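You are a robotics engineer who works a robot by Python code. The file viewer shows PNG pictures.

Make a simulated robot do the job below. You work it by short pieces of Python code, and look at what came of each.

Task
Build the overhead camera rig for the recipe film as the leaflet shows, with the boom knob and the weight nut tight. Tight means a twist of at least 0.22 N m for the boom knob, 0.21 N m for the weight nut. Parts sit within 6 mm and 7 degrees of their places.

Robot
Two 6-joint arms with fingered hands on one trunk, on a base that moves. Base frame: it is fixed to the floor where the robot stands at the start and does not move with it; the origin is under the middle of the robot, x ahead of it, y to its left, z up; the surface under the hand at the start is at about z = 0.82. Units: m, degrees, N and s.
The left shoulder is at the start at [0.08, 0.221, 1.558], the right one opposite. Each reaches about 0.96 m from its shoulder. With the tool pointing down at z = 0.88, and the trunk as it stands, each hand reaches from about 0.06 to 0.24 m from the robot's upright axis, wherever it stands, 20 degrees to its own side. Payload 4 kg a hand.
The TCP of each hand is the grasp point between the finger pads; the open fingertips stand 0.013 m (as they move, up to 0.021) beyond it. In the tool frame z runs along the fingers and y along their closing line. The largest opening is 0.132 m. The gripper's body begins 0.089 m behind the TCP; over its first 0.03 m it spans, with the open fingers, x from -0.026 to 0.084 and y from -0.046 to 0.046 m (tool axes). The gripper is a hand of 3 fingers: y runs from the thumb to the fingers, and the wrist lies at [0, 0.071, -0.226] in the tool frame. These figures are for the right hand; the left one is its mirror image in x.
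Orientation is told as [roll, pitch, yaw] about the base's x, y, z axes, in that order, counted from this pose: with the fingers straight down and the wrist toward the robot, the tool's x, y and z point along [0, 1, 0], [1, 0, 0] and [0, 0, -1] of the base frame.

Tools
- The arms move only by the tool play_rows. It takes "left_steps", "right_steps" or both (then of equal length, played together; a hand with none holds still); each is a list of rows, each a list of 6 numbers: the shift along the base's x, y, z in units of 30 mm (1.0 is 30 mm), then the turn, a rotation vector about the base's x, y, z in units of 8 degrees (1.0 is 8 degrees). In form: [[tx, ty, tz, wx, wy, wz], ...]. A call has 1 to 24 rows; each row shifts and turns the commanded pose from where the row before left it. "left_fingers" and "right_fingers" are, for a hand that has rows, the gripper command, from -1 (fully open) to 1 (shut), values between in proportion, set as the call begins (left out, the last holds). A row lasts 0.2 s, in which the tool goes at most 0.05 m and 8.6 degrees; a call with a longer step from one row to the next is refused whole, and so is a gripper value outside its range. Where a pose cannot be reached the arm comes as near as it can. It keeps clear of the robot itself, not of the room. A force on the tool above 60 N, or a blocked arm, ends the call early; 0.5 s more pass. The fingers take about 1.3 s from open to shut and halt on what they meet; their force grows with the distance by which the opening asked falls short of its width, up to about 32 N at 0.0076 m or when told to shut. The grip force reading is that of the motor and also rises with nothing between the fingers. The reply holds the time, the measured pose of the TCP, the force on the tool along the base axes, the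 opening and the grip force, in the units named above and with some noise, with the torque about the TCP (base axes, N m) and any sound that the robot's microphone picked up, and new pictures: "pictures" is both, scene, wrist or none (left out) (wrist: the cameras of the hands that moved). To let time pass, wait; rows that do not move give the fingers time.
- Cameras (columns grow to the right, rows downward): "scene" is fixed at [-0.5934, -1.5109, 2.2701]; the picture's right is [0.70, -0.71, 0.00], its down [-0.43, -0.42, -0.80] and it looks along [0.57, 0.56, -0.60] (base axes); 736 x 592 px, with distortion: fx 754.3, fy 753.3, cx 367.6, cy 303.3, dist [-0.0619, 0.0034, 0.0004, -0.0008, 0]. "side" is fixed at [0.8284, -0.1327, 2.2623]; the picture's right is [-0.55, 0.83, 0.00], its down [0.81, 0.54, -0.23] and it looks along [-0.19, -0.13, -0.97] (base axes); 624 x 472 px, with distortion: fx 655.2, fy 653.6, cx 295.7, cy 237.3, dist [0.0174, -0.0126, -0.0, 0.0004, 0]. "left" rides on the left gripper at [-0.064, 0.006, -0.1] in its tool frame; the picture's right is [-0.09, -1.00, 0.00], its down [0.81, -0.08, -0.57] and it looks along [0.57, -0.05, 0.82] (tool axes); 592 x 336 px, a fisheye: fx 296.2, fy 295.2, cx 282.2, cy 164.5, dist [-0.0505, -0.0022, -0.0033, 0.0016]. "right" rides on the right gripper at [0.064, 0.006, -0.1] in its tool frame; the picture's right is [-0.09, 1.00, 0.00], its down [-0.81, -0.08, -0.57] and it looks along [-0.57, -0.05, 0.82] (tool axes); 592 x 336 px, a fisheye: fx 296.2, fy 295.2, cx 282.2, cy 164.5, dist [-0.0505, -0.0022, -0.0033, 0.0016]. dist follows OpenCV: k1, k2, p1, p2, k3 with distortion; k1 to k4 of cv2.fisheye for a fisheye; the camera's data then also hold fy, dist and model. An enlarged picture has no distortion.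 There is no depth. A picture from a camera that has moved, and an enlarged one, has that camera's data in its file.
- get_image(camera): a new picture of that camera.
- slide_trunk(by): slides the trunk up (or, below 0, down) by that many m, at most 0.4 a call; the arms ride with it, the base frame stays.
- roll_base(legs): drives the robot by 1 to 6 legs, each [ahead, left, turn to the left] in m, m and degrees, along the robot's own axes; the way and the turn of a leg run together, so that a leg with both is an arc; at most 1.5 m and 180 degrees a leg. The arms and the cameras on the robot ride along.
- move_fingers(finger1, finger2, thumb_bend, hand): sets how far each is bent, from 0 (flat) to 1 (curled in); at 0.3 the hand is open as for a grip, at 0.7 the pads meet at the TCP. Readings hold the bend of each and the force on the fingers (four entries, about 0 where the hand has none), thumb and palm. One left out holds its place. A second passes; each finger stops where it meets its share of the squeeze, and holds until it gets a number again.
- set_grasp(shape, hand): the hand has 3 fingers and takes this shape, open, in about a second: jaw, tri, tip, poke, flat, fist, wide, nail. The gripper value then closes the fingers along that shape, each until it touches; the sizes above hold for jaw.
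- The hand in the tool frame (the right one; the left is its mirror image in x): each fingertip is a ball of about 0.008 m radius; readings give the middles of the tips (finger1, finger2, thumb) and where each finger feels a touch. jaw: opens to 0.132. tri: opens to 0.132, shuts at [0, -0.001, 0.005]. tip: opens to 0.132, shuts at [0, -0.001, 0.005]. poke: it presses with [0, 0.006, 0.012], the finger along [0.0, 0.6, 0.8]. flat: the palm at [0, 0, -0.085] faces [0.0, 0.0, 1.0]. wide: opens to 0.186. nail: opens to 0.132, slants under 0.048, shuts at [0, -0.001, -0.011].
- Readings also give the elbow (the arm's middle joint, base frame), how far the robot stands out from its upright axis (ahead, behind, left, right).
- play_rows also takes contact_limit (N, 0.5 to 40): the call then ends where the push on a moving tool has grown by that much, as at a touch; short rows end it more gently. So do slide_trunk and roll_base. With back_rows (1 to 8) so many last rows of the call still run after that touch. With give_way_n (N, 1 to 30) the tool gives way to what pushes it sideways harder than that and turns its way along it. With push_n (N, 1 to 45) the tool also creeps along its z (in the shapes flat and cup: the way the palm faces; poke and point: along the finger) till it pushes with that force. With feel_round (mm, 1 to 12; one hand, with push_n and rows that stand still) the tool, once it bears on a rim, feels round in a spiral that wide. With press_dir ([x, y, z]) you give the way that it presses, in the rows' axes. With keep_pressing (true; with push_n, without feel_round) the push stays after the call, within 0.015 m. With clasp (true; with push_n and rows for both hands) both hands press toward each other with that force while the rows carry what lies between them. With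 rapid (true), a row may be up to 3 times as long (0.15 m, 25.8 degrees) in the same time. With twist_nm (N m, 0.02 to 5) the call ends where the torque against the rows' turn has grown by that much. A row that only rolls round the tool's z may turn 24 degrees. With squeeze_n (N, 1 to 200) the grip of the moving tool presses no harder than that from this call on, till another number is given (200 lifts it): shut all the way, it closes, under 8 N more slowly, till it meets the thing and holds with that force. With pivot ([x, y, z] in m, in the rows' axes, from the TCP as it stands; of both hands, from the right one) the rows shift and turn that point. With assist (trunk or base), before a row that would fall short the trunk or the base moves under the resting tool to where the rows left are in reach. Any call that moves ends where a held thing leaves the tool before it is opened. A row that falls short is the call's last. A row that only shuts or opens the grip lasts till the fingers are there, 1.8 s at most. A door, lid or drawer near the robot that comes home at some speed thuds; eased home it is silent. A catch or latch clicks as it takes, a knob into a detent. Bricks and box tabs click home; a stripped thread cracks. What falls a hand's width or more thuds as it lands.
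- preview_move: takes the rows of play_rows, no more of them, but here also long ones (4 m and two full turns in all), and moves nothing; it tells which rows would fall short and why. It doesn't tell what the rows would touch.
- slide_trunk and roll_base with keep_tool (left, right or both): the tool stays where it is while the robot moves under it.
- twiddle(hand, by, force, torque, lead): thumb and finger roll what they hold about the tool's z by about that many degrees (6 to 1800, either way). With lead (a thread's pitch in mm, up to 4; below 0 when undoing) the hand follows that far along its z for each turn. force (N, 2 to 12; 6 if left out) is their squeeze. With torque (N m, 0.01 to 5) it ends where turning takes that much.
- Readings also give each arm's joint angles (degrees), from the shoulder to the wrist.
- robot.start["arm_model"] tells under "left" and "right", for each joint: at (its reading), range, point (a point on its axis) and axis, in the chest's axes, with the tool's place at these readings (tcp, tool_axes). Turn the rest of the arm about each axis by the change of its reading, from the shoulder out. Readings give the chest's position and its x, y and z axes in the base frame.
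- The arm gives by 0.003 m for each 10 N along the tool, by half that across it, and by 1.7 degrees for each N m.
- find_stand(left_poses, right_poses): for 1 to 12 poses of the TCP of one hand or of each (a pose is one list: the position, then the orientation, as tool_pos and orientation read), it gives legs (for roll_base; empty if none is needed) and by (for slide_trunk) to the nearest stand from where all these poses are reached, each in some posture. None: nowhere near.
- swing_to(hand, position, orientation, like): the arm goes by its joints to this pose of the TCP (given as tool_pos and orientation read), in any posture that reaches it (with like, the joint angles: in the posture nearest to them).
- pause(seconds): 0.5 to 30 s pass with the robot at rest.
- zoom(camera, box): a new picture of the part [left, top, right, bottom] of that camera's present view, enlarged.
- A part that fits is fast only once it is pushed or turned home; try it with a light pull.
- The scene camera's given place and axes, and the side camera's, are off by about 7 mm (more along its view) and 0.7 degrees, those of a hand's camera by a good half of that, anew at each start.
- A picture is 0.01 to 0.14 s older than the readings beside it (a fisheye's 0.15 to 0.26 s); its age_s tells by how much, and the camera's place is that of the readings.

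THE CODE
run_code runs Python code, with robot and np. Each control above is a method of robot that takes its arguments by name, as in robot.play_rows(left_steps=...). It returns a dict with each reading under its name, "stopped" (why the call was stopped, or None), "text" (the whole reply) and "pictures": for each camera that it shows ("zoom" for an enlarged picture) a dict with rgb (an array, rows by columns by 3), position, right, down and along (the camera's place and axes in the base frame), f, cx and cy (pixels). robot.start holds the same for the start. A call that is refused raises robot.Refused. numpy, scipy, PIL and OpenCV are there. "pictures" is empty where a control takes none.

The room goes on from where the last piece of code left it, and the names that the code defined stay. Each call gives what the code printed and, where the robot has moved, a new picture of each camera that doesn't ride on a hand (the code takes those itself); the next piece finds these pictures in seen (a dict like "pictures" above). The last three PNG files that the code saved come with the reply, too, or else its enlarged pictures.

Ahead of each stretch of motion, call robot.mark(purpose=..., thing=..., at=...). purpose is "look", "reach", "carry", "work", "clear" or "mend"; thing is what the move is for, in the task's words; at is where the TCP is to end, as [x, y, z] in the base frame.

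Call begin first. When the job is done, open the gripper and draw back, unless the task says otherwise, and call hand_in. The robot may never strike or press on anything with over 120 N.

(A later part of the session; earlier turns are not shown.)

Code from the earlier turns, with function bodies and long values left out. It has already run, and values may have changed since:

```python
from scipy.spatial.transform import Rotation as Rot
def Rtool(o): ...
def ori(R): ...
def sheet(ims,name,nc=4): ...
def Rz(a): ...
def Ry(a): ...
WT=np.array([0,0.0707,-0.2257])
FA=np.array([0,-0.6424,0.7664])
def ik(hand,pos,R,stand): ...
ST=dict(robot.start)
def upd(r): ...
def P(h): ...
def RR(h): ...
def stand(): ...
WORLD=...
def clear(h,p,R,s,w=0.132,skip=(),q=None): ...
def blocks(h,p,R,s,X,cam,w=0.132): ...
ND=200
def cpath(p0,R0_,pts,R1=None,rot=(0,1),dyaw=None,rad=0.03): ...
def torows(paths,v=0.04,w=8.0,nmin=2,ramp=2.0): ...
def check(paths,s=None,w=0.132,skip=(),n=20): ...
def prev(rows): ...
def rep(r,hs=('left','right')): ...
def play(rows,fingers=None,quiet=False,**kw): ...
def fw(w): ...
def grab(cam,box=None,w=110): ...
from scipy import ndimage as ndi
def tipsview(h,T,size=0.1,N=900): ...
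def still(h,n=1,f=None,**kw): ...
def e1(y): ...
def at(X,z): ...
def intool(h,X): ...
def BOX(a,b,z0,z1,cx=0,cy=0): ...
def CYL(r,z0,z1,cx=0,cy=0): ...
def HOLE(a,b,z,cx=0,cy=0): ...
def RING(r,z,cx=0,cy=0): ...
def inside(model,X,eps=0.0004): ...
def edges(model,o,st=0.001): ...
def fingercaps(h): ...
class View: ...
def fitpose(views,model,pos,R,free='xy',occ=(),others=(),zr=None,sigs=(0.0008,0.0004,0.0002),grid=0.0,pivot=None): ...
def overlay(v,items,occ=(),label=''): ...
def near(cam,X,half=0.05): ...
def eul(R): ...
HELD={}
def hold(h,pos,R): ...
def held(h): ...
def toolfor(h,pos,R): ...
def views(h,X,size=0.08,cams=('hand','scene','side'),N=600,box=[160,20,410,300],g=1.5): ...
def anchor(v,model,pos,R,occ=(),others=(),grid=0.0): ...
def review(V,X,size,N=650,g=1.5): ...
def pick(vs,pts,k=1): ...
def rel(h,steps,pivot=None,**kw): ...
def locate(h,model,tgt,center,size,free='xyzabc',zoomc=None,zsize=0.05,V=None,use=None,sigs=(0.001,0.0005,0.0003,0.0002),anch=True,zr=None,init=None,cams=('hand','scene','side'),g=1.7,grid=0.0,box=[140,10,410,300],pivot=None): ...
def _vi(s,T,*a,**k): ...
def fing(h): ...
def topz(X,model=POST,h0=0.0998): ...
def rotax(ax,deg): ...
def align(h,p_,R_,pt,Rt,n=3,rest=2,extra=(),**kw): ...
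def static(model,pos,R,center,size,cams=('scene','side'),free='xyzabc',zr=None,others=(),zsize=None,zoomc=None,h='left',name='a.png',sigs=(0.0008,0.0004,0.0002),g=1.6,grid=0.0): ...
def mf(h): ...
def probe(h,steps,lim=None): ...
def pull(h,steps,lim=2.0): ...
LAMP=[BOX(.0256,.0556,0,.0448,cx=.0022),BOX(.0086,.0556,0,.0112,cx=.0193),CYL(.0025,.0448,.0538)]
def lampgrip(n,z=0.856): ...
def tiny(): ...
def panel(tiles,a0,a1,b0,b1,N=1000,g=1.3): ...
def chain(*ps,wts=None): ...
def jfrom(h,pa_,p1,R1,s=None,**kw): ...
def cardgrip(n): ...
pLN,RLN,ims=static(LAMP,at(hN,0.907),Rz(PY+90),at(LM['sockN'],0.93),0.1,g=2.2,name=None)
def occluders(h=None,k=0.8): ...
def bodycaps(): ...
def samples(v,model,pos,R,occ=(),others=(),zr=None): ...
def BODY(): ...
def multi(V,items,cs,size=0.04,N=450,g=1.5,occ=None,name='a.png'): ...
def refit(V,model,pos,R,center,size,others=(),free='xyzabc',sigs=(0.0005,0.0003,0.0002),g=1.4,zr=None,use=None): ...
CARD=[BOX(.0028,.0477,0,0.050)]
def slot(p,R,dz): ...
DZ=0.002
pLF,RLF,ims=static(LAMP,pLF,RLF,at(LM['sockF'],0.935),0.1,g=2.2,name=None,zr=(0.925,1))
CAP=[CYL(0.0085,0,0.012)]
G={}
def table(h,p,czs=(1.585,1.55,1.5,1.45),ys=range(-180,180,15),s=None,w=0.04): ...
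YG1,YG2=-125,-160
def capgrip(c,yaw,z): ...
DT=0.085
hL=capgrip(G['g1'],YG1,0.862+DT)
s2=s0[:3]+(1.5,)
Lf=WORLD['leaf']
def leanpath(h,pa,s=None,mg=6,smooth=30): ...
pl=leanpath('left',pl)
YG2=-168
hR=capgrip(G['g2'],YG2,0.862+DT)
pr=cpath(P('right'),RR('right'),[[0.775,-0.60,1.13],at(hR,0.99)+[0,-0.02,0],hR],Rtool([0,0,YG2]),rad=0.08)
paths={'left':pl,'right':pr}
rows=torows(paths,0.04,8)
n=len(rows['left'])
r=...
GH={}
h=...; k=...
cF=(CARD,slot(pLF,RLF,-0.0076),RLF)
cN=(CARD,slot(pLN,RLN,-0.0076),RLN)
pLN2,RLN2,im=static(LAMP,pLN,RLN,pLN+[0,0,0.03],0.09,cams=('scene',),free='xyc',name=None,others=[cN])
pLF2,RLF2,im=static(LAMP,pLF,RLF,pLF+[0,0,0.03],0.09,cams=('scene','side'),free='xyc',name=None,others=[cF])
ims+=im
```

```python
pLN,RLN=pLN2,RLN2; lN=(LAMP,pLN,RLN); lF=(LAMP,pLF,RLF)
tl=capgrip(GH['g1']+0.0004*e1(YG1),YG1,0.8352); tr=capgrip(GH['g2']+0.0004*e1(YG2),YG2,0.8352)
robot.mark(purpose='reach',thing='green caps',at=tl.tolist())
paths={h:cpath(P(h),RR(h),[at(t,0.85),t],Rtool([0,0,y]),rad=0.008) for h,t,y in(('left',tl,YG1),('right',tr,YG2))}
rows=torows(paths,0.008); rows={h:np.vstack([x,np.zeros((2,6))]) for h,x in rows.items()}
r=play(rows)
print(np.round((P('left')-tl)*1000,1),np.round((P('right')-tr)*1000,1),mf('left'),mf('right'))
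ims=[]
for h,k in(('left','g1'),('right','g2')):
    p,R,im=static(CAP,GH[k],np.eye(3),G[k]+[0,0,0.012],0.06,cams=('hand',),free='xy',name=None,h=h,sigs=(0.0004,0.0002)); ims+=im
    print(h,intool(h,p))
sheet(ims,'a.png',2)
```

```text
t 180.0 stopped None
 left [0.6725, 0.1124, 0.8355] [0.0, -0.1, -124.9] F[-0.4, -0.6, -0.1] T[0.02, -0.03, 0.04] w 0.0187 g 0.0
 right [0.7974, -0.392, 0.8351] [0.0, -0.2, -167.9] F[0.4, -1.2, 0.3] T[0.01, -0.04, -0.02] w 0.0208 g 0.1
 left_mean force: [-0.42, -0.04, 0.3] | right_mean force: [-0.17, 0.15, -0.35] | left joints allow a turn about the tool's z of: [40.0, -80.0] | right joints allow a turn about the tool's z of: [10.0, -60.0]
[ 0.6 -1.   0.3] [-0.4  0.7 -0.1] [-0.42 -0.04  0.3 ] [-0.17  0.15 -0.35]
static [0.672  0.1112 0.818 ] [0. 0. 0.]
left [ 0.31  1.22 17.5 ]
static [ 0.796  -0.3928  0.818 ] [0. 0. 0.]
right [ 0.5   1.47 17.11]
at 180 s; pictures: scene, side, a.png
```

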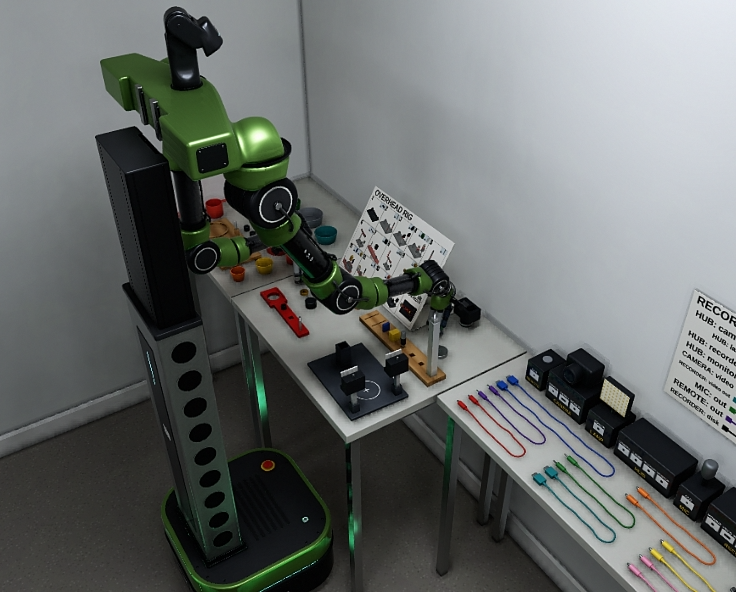

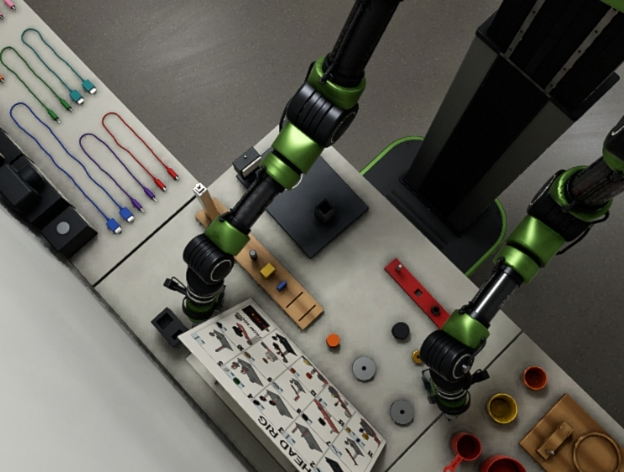

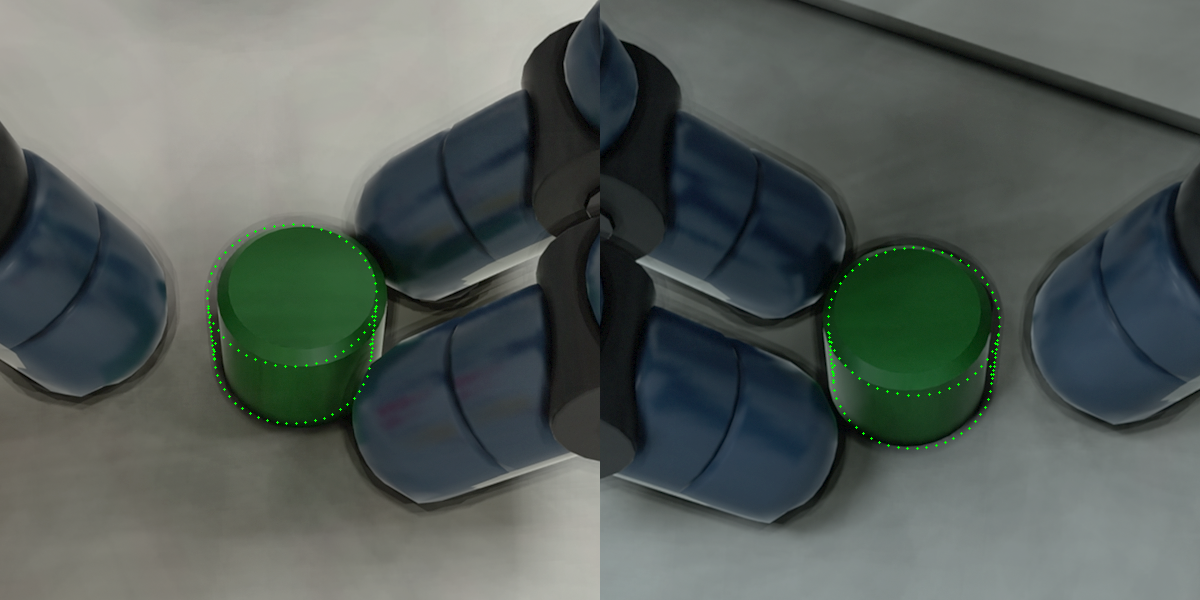

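```python
robot.mark(purpose='reach',thing='green caps',at=tl.tolist())
rows={h:np.array([[0,0,-0.6/30,0,0,0]]+[[0]*6]*6) for h in('left','right')}
r=play(rows,fingers={'left':1,'right':1},squeeze_n=5)
fing('left'); fing('right')
def capfit(h,c,R=np.eye(3),free='xy',g=1.6,size=0.05):
    """fit the green cap by its colour in the hand camera"""
    T=grab(h,[200,60,380,240]); v=View(T,c+[0,0,0.006],size,700,g); v.T=T
    raw=v.p['rgb'].copy(); x=raw.astype(float); gr=(x[...,1]-np.maximum(x[...,0],x[...,2]))/(x.sum(2)/3+8)
    return v,raw,gr
ims=[]
for h,k in(('left','g1'),('right','g2')):
    v,raw,gr=capfit(h,GH[k]); ims+=[raw,np.dstack([np.clip(gr*300,0,255).astype(np.uint8)]*3)]
sheet(ims,'a.png',2)
```

```text
t 182.1 stopped None
 left [0.6722, 0.1138, 0.8339] [0.0, -0.1, -124.9] F[0.5, 0.4, 1.0] T[0.0, -0.01, -0.01] w 0.0075 g 5.5
 right [0.7978, -0.392, 0.8334] [0.0, -0.1, -167.9] F[0.9, -0.4, 1.5] T[-0.02, -0.03, 0.02] w 0.0105 g 5.1
 left_mean force: [0.1, 0.08, 0.6] | left_touch: [[-0.0063, 0.0079, 0.0042], [0.0074, 0.0086, 0.0046], [-0.0005, -0.0058, 0.0057]] | right_mean force: [0.3, -0.05, 1.23] | right_touch: [[0.0062, 0.0077, 0.0037], [-0.0063, 0.0066, 0.0052], [0.0002, -0.0091, 0.0072]] | left joints allow a turn about the tool's z of: [40.0, -80.0] | right joints allow a turn about the tool's z of: [10.0, -60.0]
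  tips [[-0.0119, 0.0122, 0.0052], [0.012, 0.0125, 0.0061], [0.0002, -0.0123, 0.0038]] forces [2.8, 2.8, 0.0, 0.0, 6.1, 0.1] bend [0.68, 0.67, 0.68]
  tips [[0.0117, 0.0108, 0.0046], [-0.0117, 0.011, 0.0039], [-0.0002, -0.0136, 0.0027]] forces [1.8, 2.1, 0.0, 0.0, 5.2, 0.0] bend [0.68, 0.68, 0.67]
at 182 s; pictures: scene, side, a.png
```

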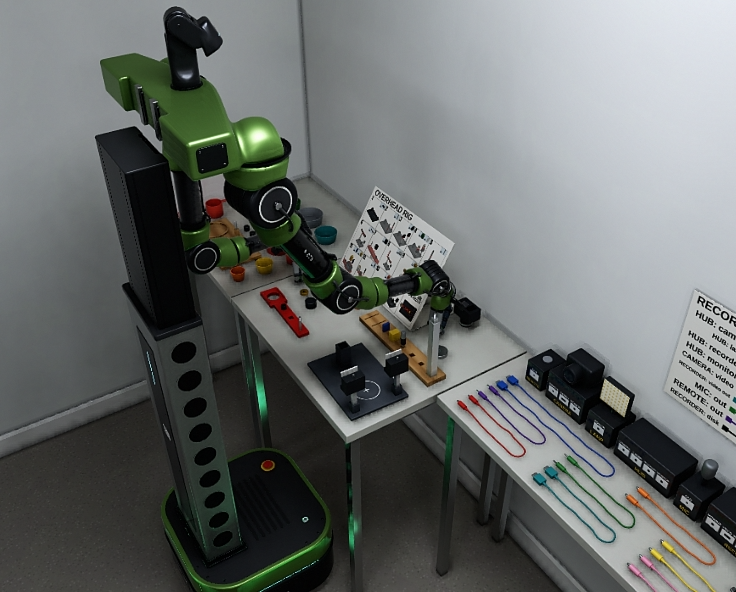

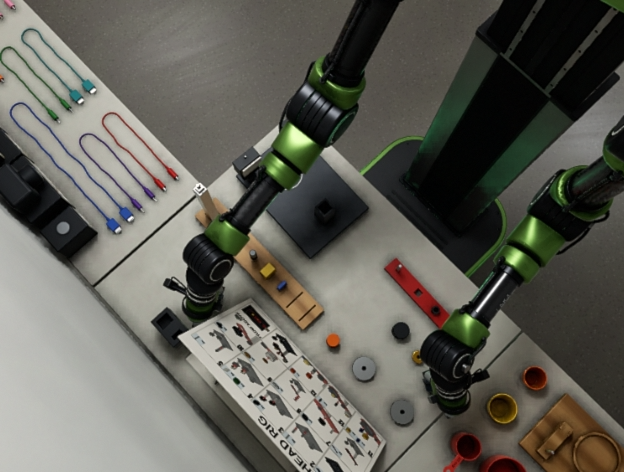

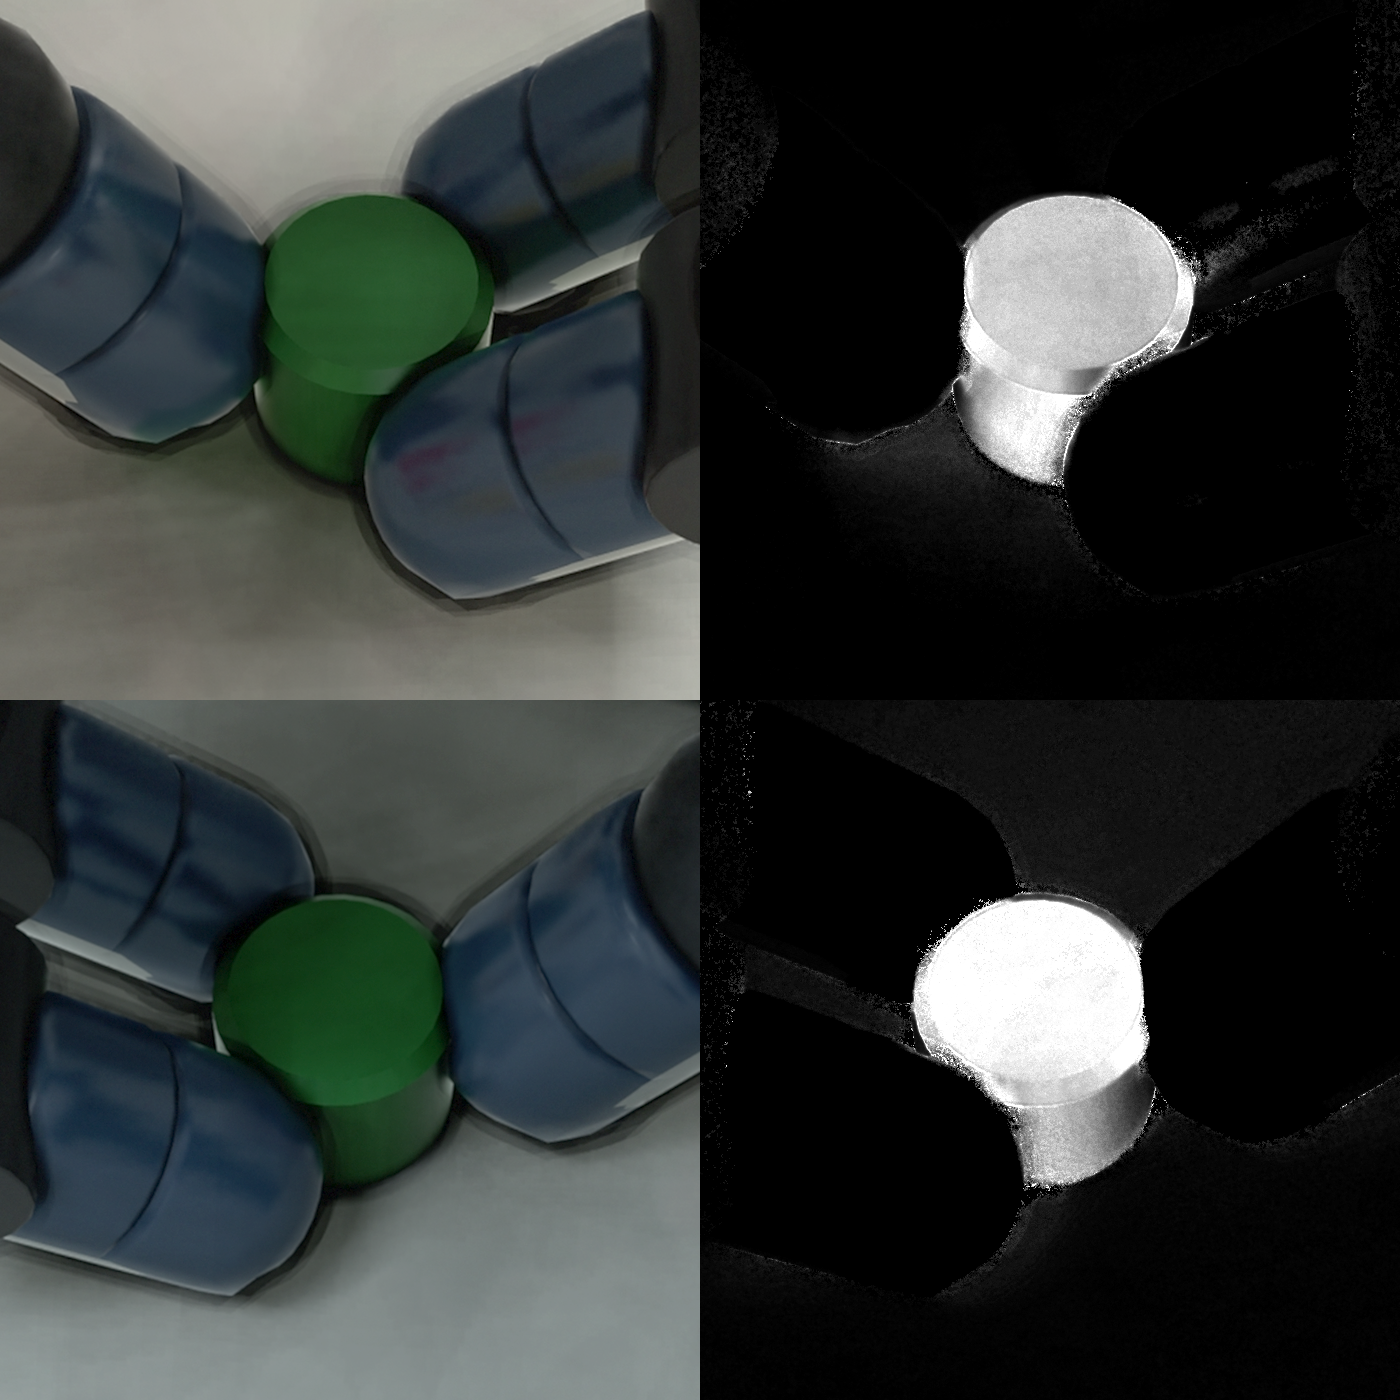

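```python
CAP=[CYL(0.0085,0,0.0104),RING(0.0073,0.012)]
ims=[];VC={}
def tipcaps(h,r=0.0085):
    C=[];p=P(h);R=RR(h)
    for t in ST[h+'_fingertips']:
        t=np.array(t); sy=1 if abs(t[0])>0.006 else -1
        C+=[(p+R@t,p+R@(t+[0,sy*0.03,-0.035]),r)]
    return C
for h,k in(('left','g1'),('right','g2')):
    c=at(P(h)+RR(h)@[0,0.002,0],0.818); T=grab(h,[200,60,380,240]); v=View(T,c+[0,0,0.006],0.05,900,1.8); VC[h]=v
    p,R=fitpose([v],CAP,c,np.eye(3),'xy',tipcaps(h),sigs=(0.0005,0.0002,0.0001)); hold(h,p,R); print(h,np.round(p,4),intool(h,p))
    ims.append(overlay(v,[(CAP,p,R)],tipcaps(h)))
sheet(ims,'a.png',2)
YC=-172
def pin(p,R,dz): return p+R@np.array([0,0,0.0538+dz])
tR,RtR=toolfor('right',pin(pLF,RLF,0.008)+[0,0,DZ],Rz(YC-YG2)); print(tR,ori(RtR))
pr=cpath(P('right'),RR('right'),[P('right')+[0,0,0.03],P('right')+[-0.06,-0.005,0.17],[0.56,-0.39,1.02],at(tR,1.015),tR],RtR,rad=[0.02,0.06,0.06,0.02])
wL=np.array([0.50,-0.02,0.99])
pl=cpath(P('left'),RR('left'),[P('left')+[0,0,0.06],wL],Rtool([0,0,-140]),rad=0.05)
paths={'left':pl,'right':pr}; check(paths,w=0.01)
s=stand()
for cam in('scene','side'): print(cam,blocks('right',tR,RtR,s,pin(pLF,RLF,0),cam,0.01))
rows=torows(paths,0.035,8); prev(rows)
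```

```text
left [0.6718 0.1095 0.818 ] [ 2.14  3.75 15.91]
right [ 0.7962 -0.3915  0.818 ] [-0.82  1.41 15.4 ]
[ 0.50079994 -0.4934353   0.98659014] [ 0.000e+00 -1.000e-01 -1.719e+02]
left clear (0.112, 'tip', 'bstud', 180) margin 12.4 Dmax 0.545 zmin 0.834 maxjump 4.0 end [ -36.  -28.  135.  -41. -102. -103.]
right clear (0.01, 'tip', 'lampF', 200) margin 9.5 Dmax 0.678 zmin 0.833 maxjump 7.0 end [ 24. -17. 127.  27. -80. 138.]
arm-arm 0.248
scene (-0.003, 'tip')
side (0.001, 'tip')
16 rows; every row is in reach
left fingertips at the last pose, as now bent (base frame): [[0.484, -0.019, 0.986], [0.498, -0.038, 0.986], [0.51, -0.013, 0.987]]
right fingertips at the last pose, as now bent (base frame): [[0.491, -0.507, 0.982], [0.488, -0.483, 0.982], [0.513, -0.492, 0.984]]
at 182 s; pictures: scene, side, a.png
```

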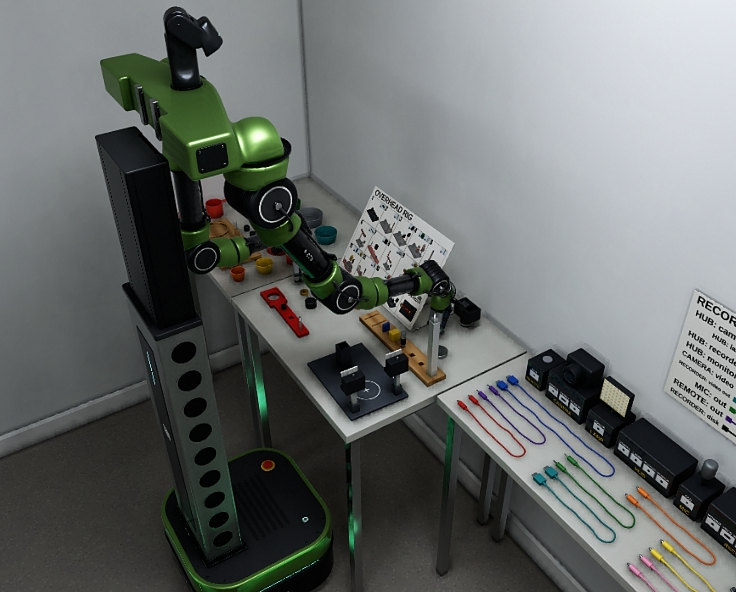

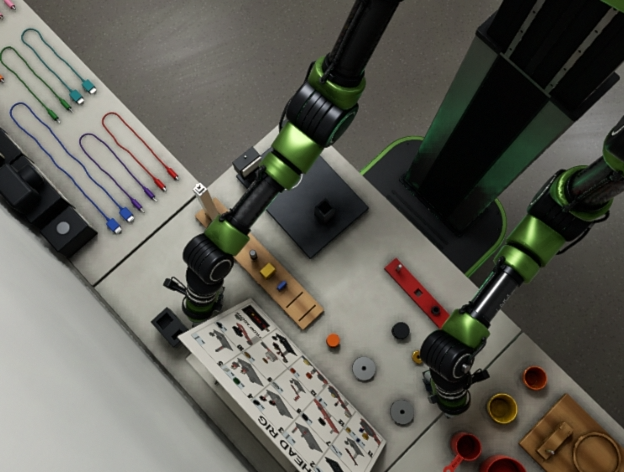

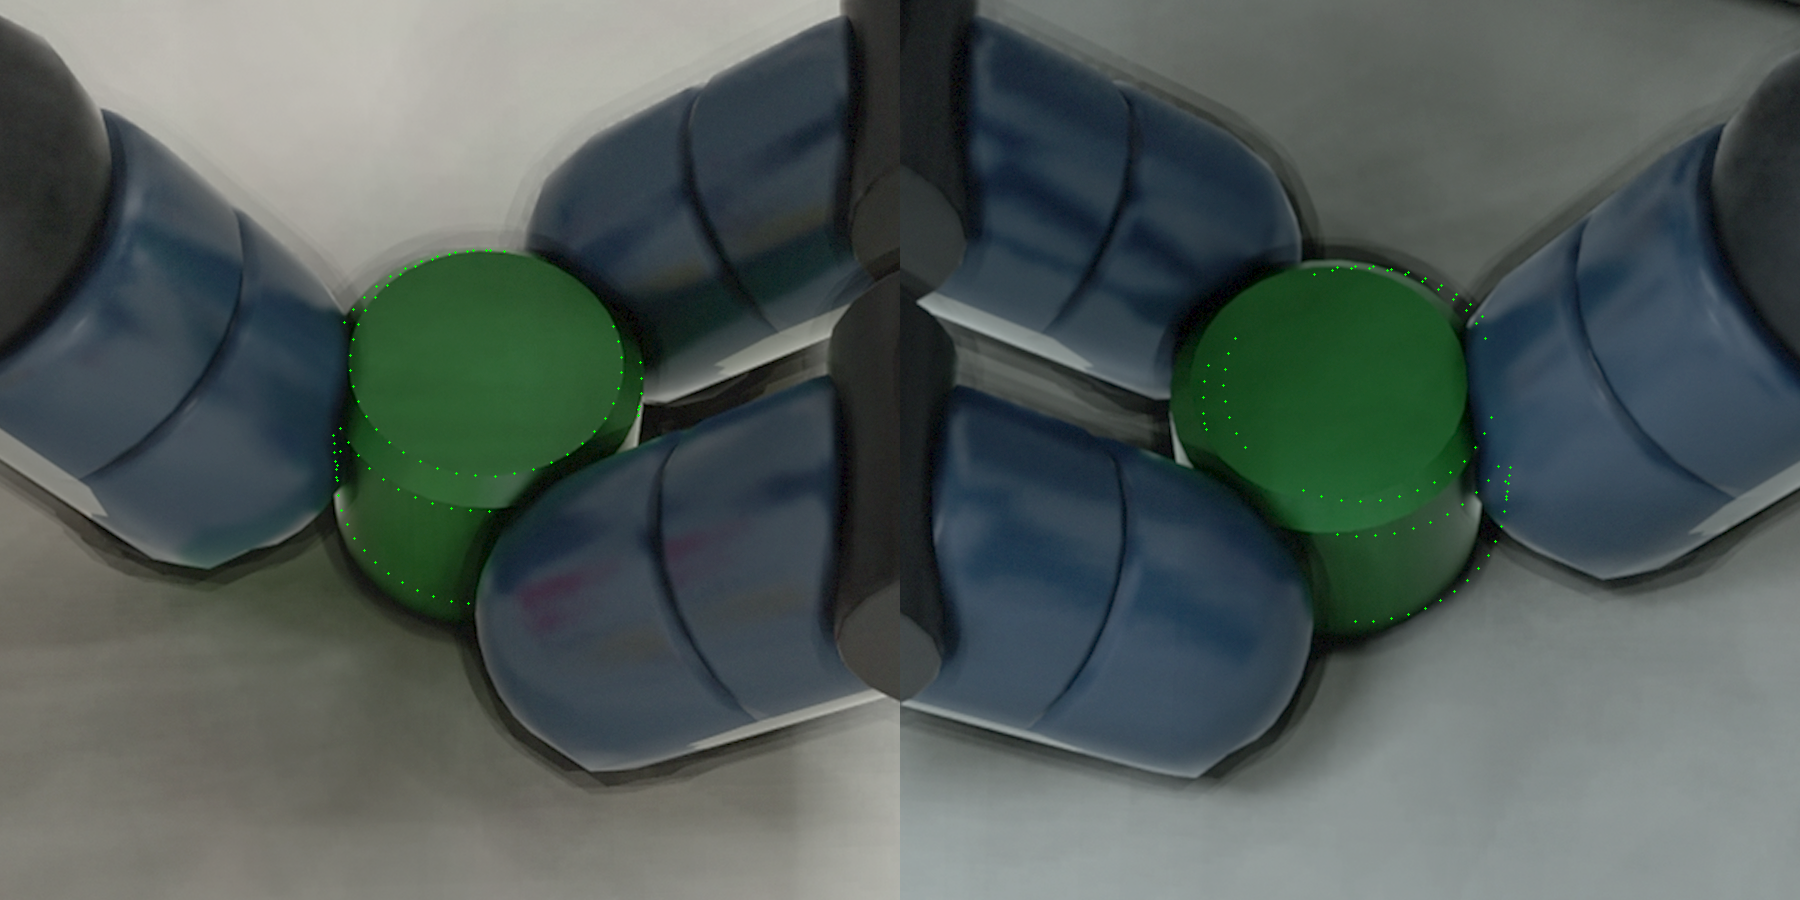

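```python
HELD['right']=(np.array([-0.0006,0.0029,0.0154]),HELD['right'][1])
tR,RtR=toolfor('right',pin(pLF,RLF,0.009),Rz(YC-YG2))
pr=cpath(P('right'),RR('right'),[P('right')+[0,0,0.03],P('right')+[-0.06,-0.005,0.17],[0.57,-0.40,1.015],at(tR,1.01),tR],RtR,rad=[0.02,0.06,0.06,0.02])
wL=np.array([0.56,-0.08,0.98])
pl=cpath(P('left'),RR('left'),[P('left')+[0,0,0.07],wL],Rtool([0,0,-145]),rad=0.05)
paths={'left':pl,'right':pr}; check(paths,w=0.01)
rows=torows(paths,0.03,8,ramp=3); rows={h:np.vstack([x,np.zeros((2,6))]) for h,x in rows.items()}; print(len(rows['left']))
robot.mark(purpose='carry',thing='green cap',at=tR.tolist())
r=play(rows); fing('left'); fing('right')
def greenview(v):
    x=v.p['rgb'].astype(float); gr=np.clip((x[...,1]-np.maximum(x[...,0],x[...,2]))/(x.sum(2)/3+12)*500,0,120)
    v.p['rgb']=np.dstack([gr,x[...,1]*(gr>40),gr]).astype(np.uint8); v.G={}; return v
def caploc(h,lamp,free='xyz',init=None,cams=('hand','scene','side'),zs=0.05):
    p,R=init or held(h); c=pin(lamp[1],lamp[2],0); W=views(h,c,0.1,cams,1000,box=[160,20,420,300]); oc=tipcaps(h)
    sh=[]
    for w in W:
        if w is W[0] or len(samples(w,*lamp,occluders())[0])>60: sh.append(anchor(w,*lamp,occluders(),[(CAP,p,R)]))
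        else: sh.append(np.zeros(3))
    Wg=[];Wz=[]
    for w in W:
        for L_,gv in((Wg,1),(Wz,0)):
            u=View(w.T,(p+c)/2+[0,0,0.004],zs,700,1.8); u.p['position']=w.p['position']; L_.append(greenview(u) if gv else u)
    p,R=fitpose(Wg,CAP,p,R,free,oc,[lamp],sigs=(0.0008,0.0004,0.0002),pivot=[0,0,0.008])
    print('cap',np.round(p,4),eul(R),'from pin top',np.round((p-c)*1000,2),'in tool',intool(h,p)); hold(h,p,R)
    sheet([overlay(u,[(CAP,p,R),lamp],oc) for u in Wz],'a.png',3); return p,R,Wz
p_,R_,V=caploc('right',lF)
```

```text
left clear (0.1, 'tip', 'bstud', 200) margin 15.2 Dmax 0.545 zmin 0.834 maxjump 3.0 end [ -35.  -15.  124.  -40. -100. -108.]
right clear (0.009, 'tip', 'lampF', 200) margin 10.0 Dmax 0.678 zmin 0.833 maxjump 7.0 end [ 23. -17. 126.  27. -80. 139.]
arm-arm 0.241
20
t 187.2 stopped None
 left [0.562, -0.0798, 0.9792] [0.0, -0.2, -145.1] F[-1.2, 0.3, 0.7] T[0.02, 0.0, 0.01] w 0.0079 g 5.4
 right [0.502, -0.4935, 0.9869] [0.1, 0.3, -172.1] F[-1.0, -0.2, -0.6] T[-0.01, -0.04, 0.01] w 0.0100 g 5.1
 left_mean force: [0.15, 0.11, 0.17] | left_touch: [[-0.0063, 0.0076, 0.0039], [0.0069, 0.0084, 0.0047], [-0.0006, -0.0051, 0.0036]] | right_mean force: [-0.11, 0.24, -0.3] | right_touch: [[0.0068, 0.0076, 0.0038], [-0.0056, 0.0081, 0.0051], [0.001, -0.0065, 0.0042]] | left joints allow a turn about the tool's z of: [60.0, -20.0] | right joints allow a turn about the tool's z of: [20.0, -50.0]
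  tips [[-0.0119, 0.0122, 0.0052], [0.012, 0.0125, 0.0061], [0.0002, -0.0123, 0.0038]] forces [2.8, 3.3, 0.0, 0.1, 5.0, 0.0] bend [0.68, 0.67, 0.68]
  tips [[0.0117, 0.0108, 0.0046], [-0.0117, 0.011, 0.0039], [-0.0002, -0.0136, 0.0027]] forces [1.8, 2.4, 0.1, 0.0, 3.0, 0.1] bend [0.68, 0.68, 0.67]
anchor [-0.31 -0.18  0.  ]
anchor [-0.18 -0.21  0.  ]
anchor [0.37 0.55 0.  ]
cap [ 0.4985 -0.4937  0.9723] [-0.  -0.4 -4.2] from pin top [-0.76 -0.99 11.14] in tool [-0.26  3.57 14.55]
at 187 s; pictures: scene, side
```

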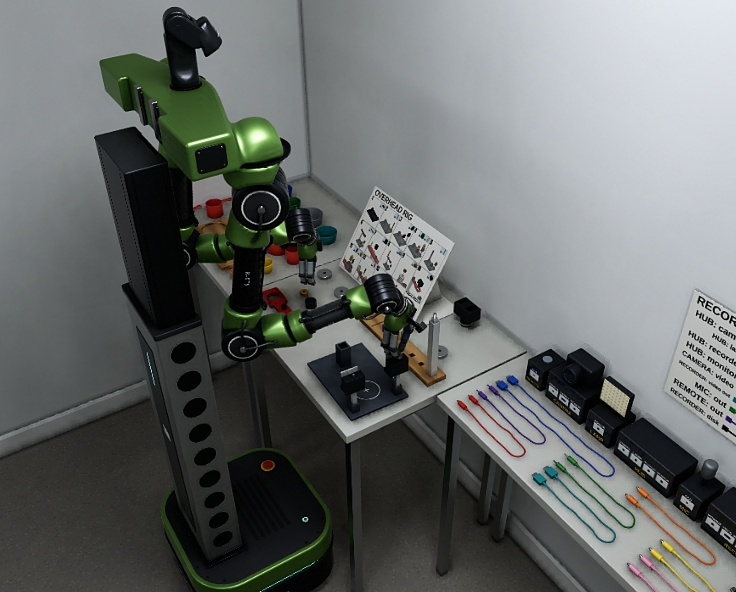

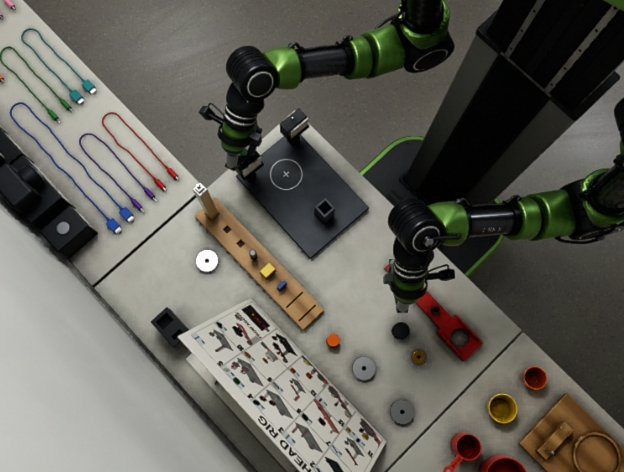

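View /workdir/runs/start0/a.png

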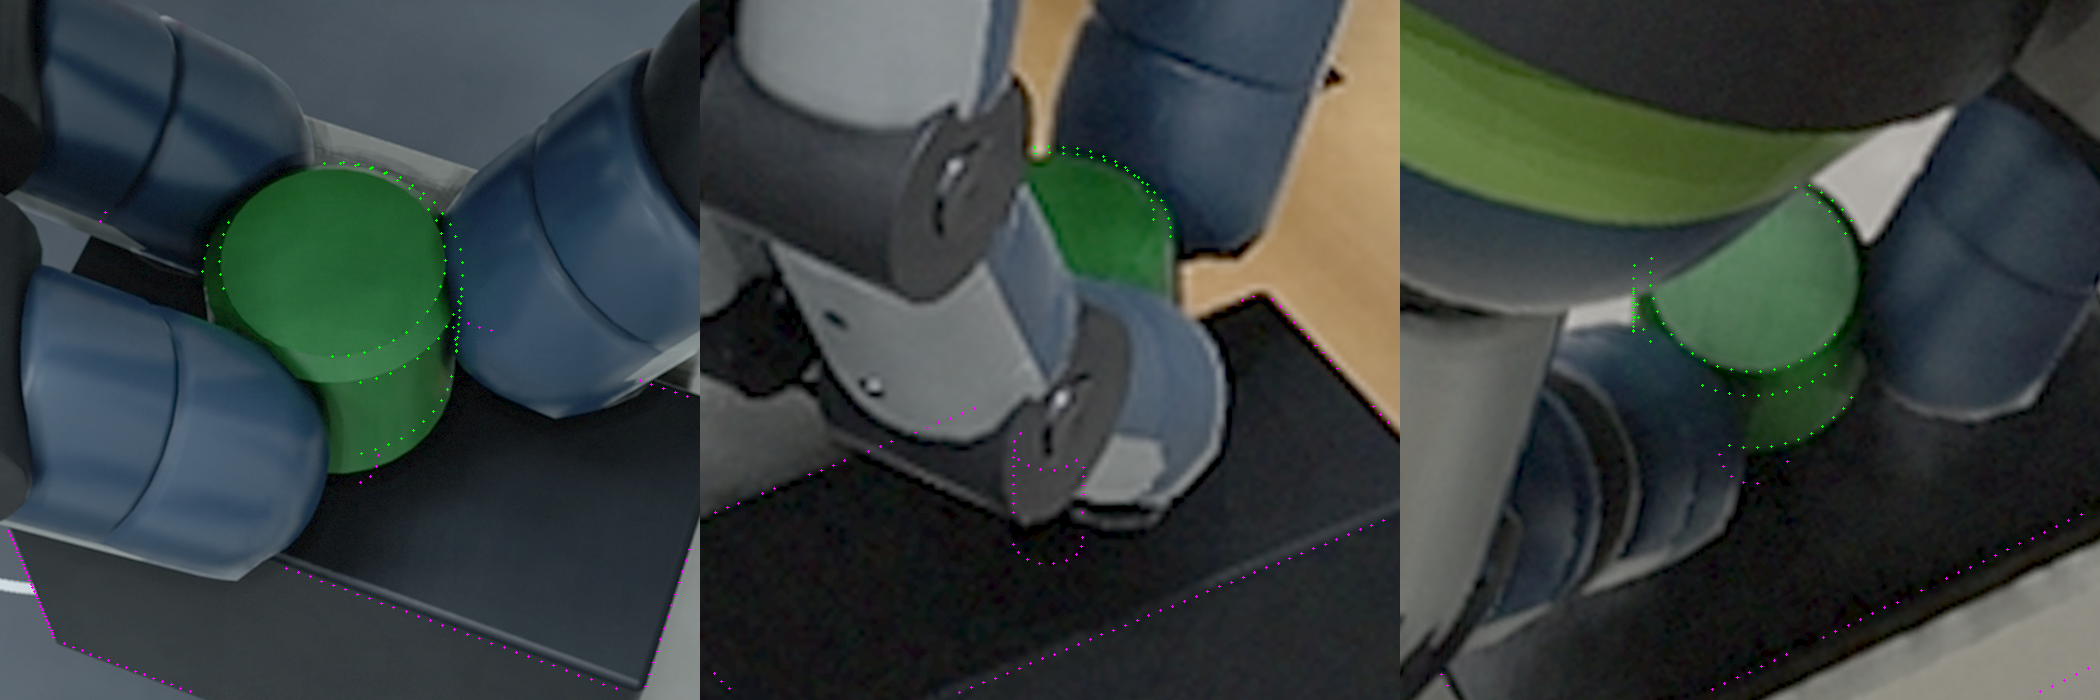

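```python
pc,Rc,im=static(CARD,slot(pLN,RLN,-0.0076),RLN@Ry(3),pLN+[0,0,0.03],0.09,others=[lN],name=None,sigs=(0.001,0.0005,0.0002))
print(np.round(RLN.T@(pc-slot(pLN,RLN,0))*1000,2), np.round(np.degrees(Rot.from_matrix(RLN.T@Rc).as_rotvec()),1))
pLN2,RLN2,im2=static(LAMP,pLN,RLN,pLN+[0,0,0.03],0.09,name=None,others=[(CARD,pc,Rc)])
sheet(im+im2,'c.png',2)
sheet([overlay(u,[(CAP,p_,R_),lF],tipcaps('right')) for u in V],'b.png',3)
```

```text
static [ 0.376  -0.4407  0.9111] [-0.1  3.9 75.5]
[-0.09  0.06 -7.38] [-0.3  4.5 -0.2]
static [ 0.3715 -0.4589  0.9072] [-0.4 -0.8 75.2]
at 187 s; pictures: c.png
```

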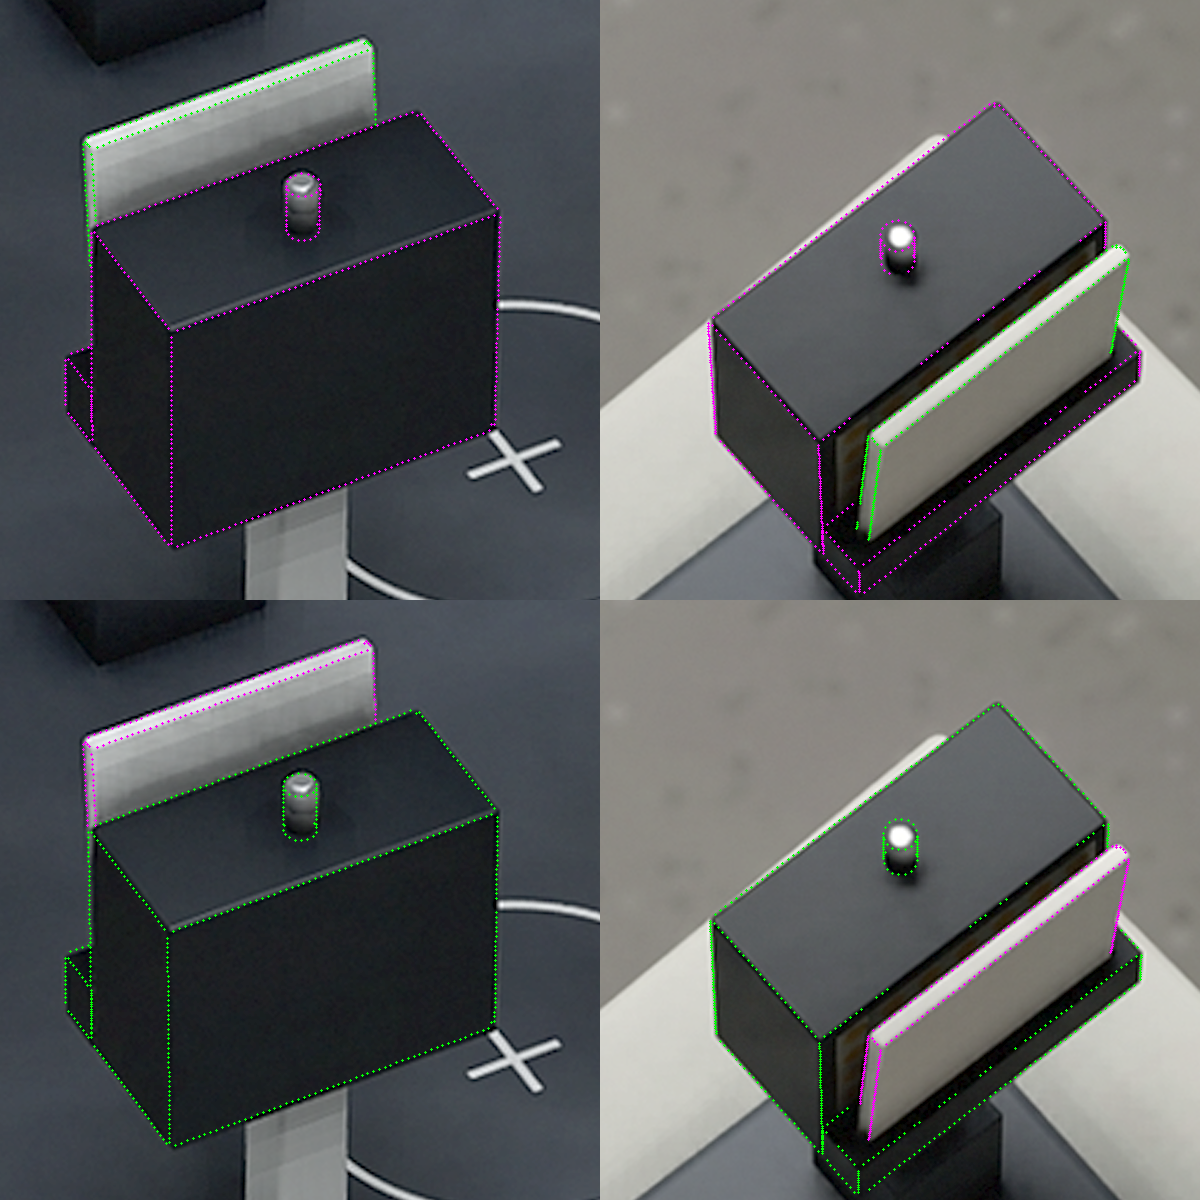

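```python
robot.mark(purpose='carry',thing='green cap',at=[0.5028,-0.4926,0.967])
z0=P('right')[2]
r=rel('right',[((0.8,0.9,-6),None,2),((0,0,-15),None,12),((0,0,0),None,2)],contact_limit=2.0)
print('down',(z0-P('right')[2])*1000); fing('right')
p_,R_,V=caploc('right',lF)
```

```text
t 190.6 stopped stopped in row 14 (right hand): the force on the tool changed by as much as was asked; the commanded pose now lies on the row's line, as far along as the tool got
 right [0.5024, -0.4908, 0.9697] [0.0, 0.3, -172.1] F[0.5, 0.3, 0.3] T[0.0, 0.0, 0.0] w 0.0101 g 4.8
 left_touch: [[-0.0059, 0.0082, 0.0043], [0.0067, 0.0085, 0.0045], [0.0004, -0.0045, 0.0041]] | right_touch: [[0.0075, 0.007, 0.004], [-0.0058, 0.0081, 0.0049], [0.0005, -0.006, 0.0039]] | right joints allow a turn about the tool's z of: [20.0, -60.0] | heard: snap | stopped in row 14 (right hand): the force on the tool changed by as much as was asked; the commanded pose now lies on the row's line, as far along as the tool got
down 17.199999999999992
  tips [[0.0117, 0.0108, 0.0046], [-0.0117, 0.011, 0.0039], [-0.0002, -0.0136, 0.0027]] forces [2.1, 2.7, 0.1, 0.1, 3.4, 0.0] bend [0.69, 0.68, 0.67]
anchor [ 0.83 -2.05  0.  ]
anchor [ 0.04 -1.02  0.  ]
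anchor [ 0.53 -0.17  0.  ]
cap [ 0.4997 -0.4916  0.9558] [ 0.1 -0.4 -4.2] from pin top [ 0.43  1.11 -5.37] in tool [ 0.46  2.86 13.87]
at 191 s; pictures: scene, side
```

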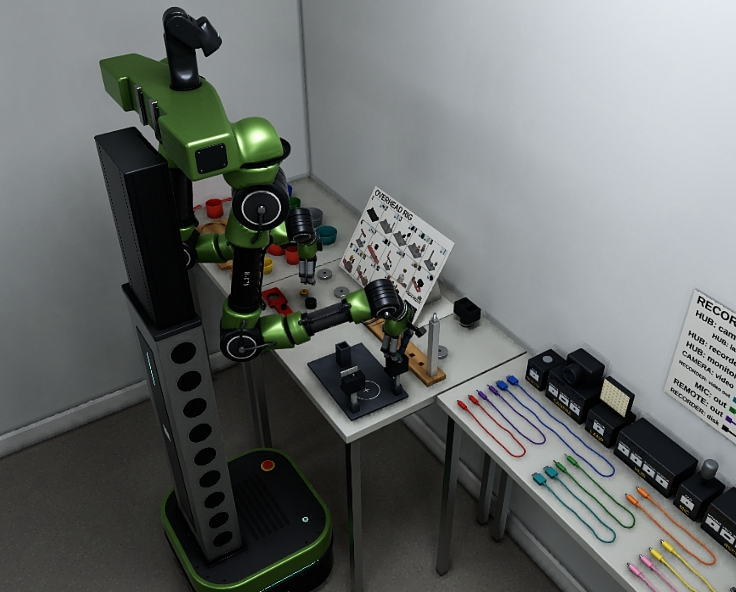

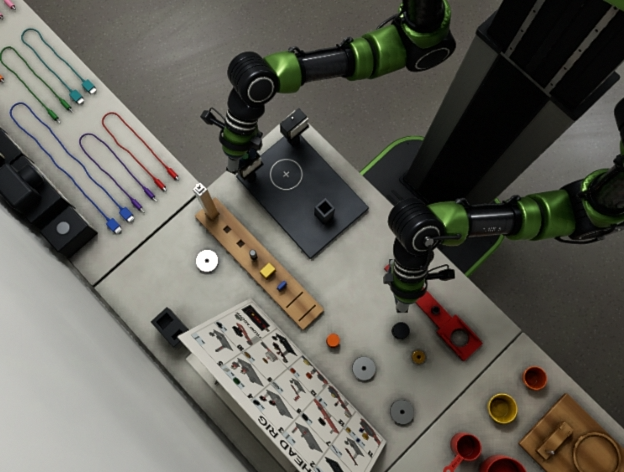

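View /workdir/runs/start0/a.png

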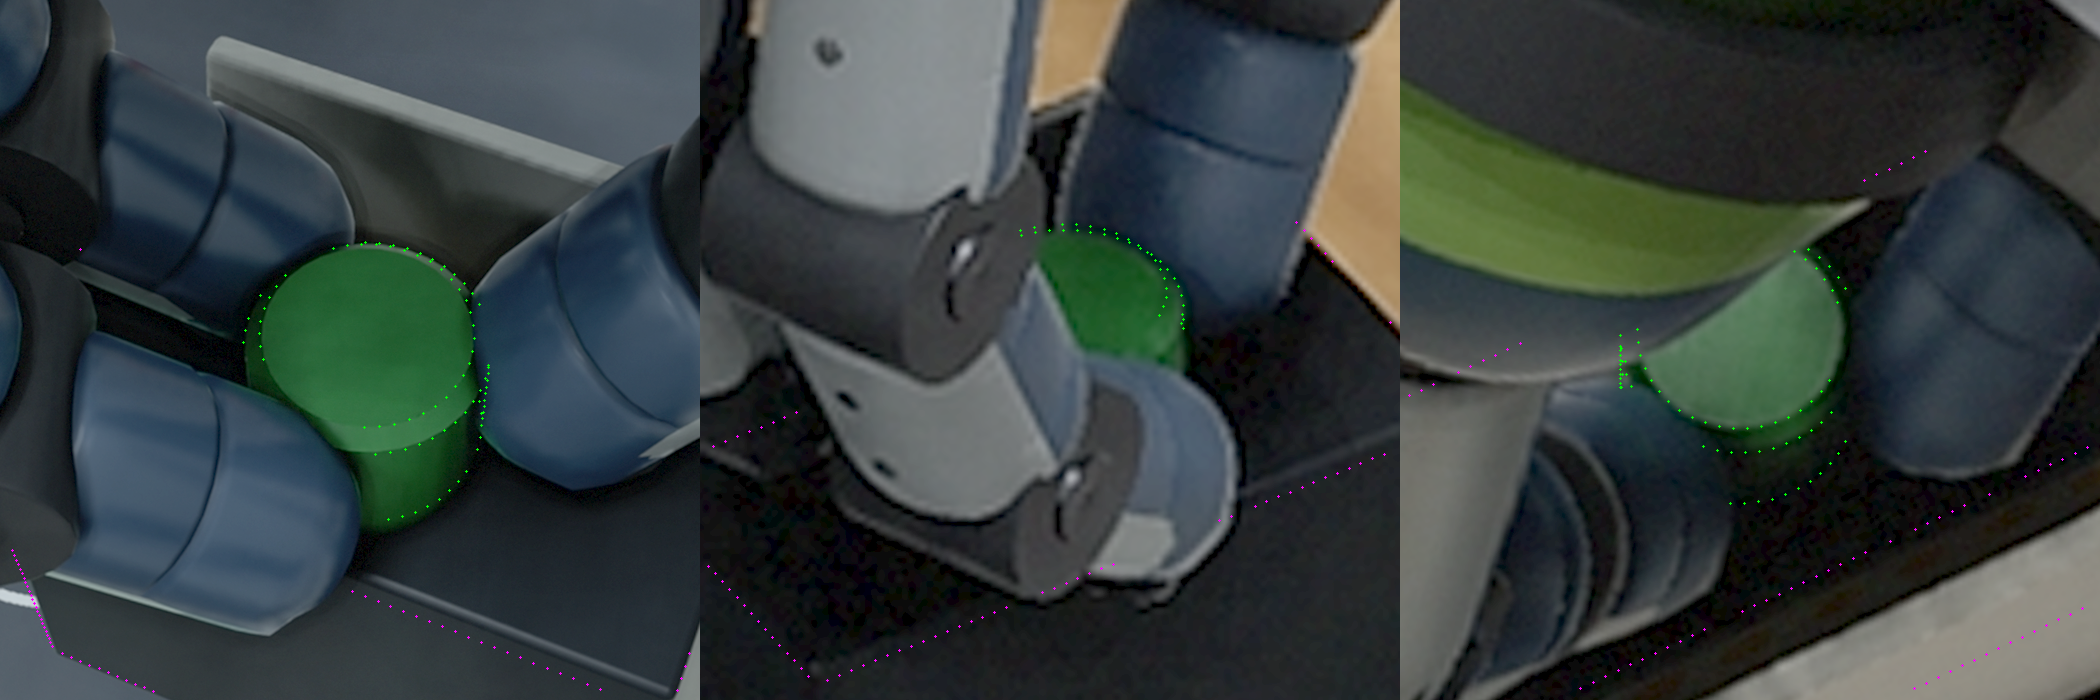

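```python
robot.mark(purpose='work',thing='green cap',at=[0.5024,-0.4908,0.967])
probe('right',[-1.2,-1.2,-1.0],lim=2.5)
print(ST['right_touch'])
```

```text
dz -1.2 z 0.9694 F [-0.19  0.16  2.02] g 5.2  []
dz -1.2 z 0.9694 F [0.07 0.13 3.58] g 4.9  []
[[0.007, 0.0079, 0.0056], [-0.0069, 0.008, 0.0067], [0.0008, -0.0075, 0.0072]]
at 192 s; pictures: scene, side
```

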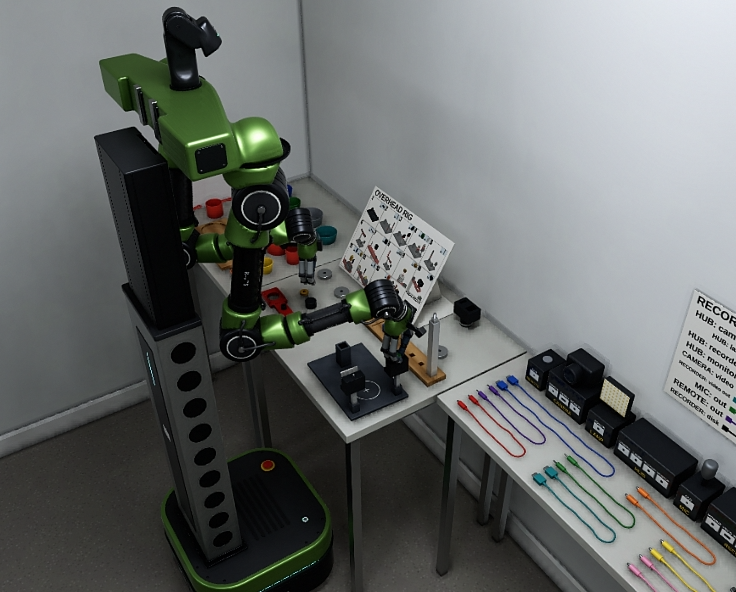

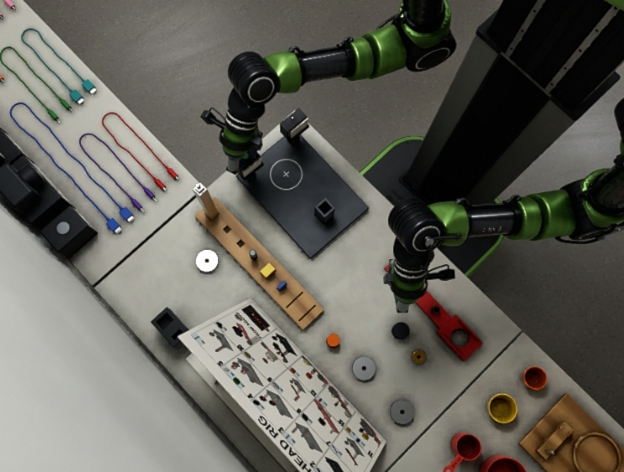

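```python
robot.mark(purpose='work',thing='green cap',at=[0.5024,-0.4908,0.972])
pull('right',[3.0,2.0],lim=1.5)
p2,R2,im=static(LAMP,pLF,RLF,pLF+[0,0,0.035],0.09,cams=('scene',),free='xyz',name=None,others=[cF],sigs=(0.0015,0.0008,0.0004,0.0002))
print(np.round((p2-pLF)*1000,1))
Vh=views('right',pin(pLF,RLF,-0.01),0.08,('hand',),600)
sheet(im+[overlay(Vh[0],[lF],occluders())],'a.png',2)
```

```text
dz 3.0 z 0.9702 F [0.38 0.21 0.08] g 4.8 
dz 2.0 z 0.973 F [-0.02 -0.36 -0.27] g 4.4 
static [ 0.503  -0.4905  0.9063] [ 0.1 -0.5 74.4]
[ 3.7  1.8 -1.1]
at 194 s; pictures: scene, side, a.png
```

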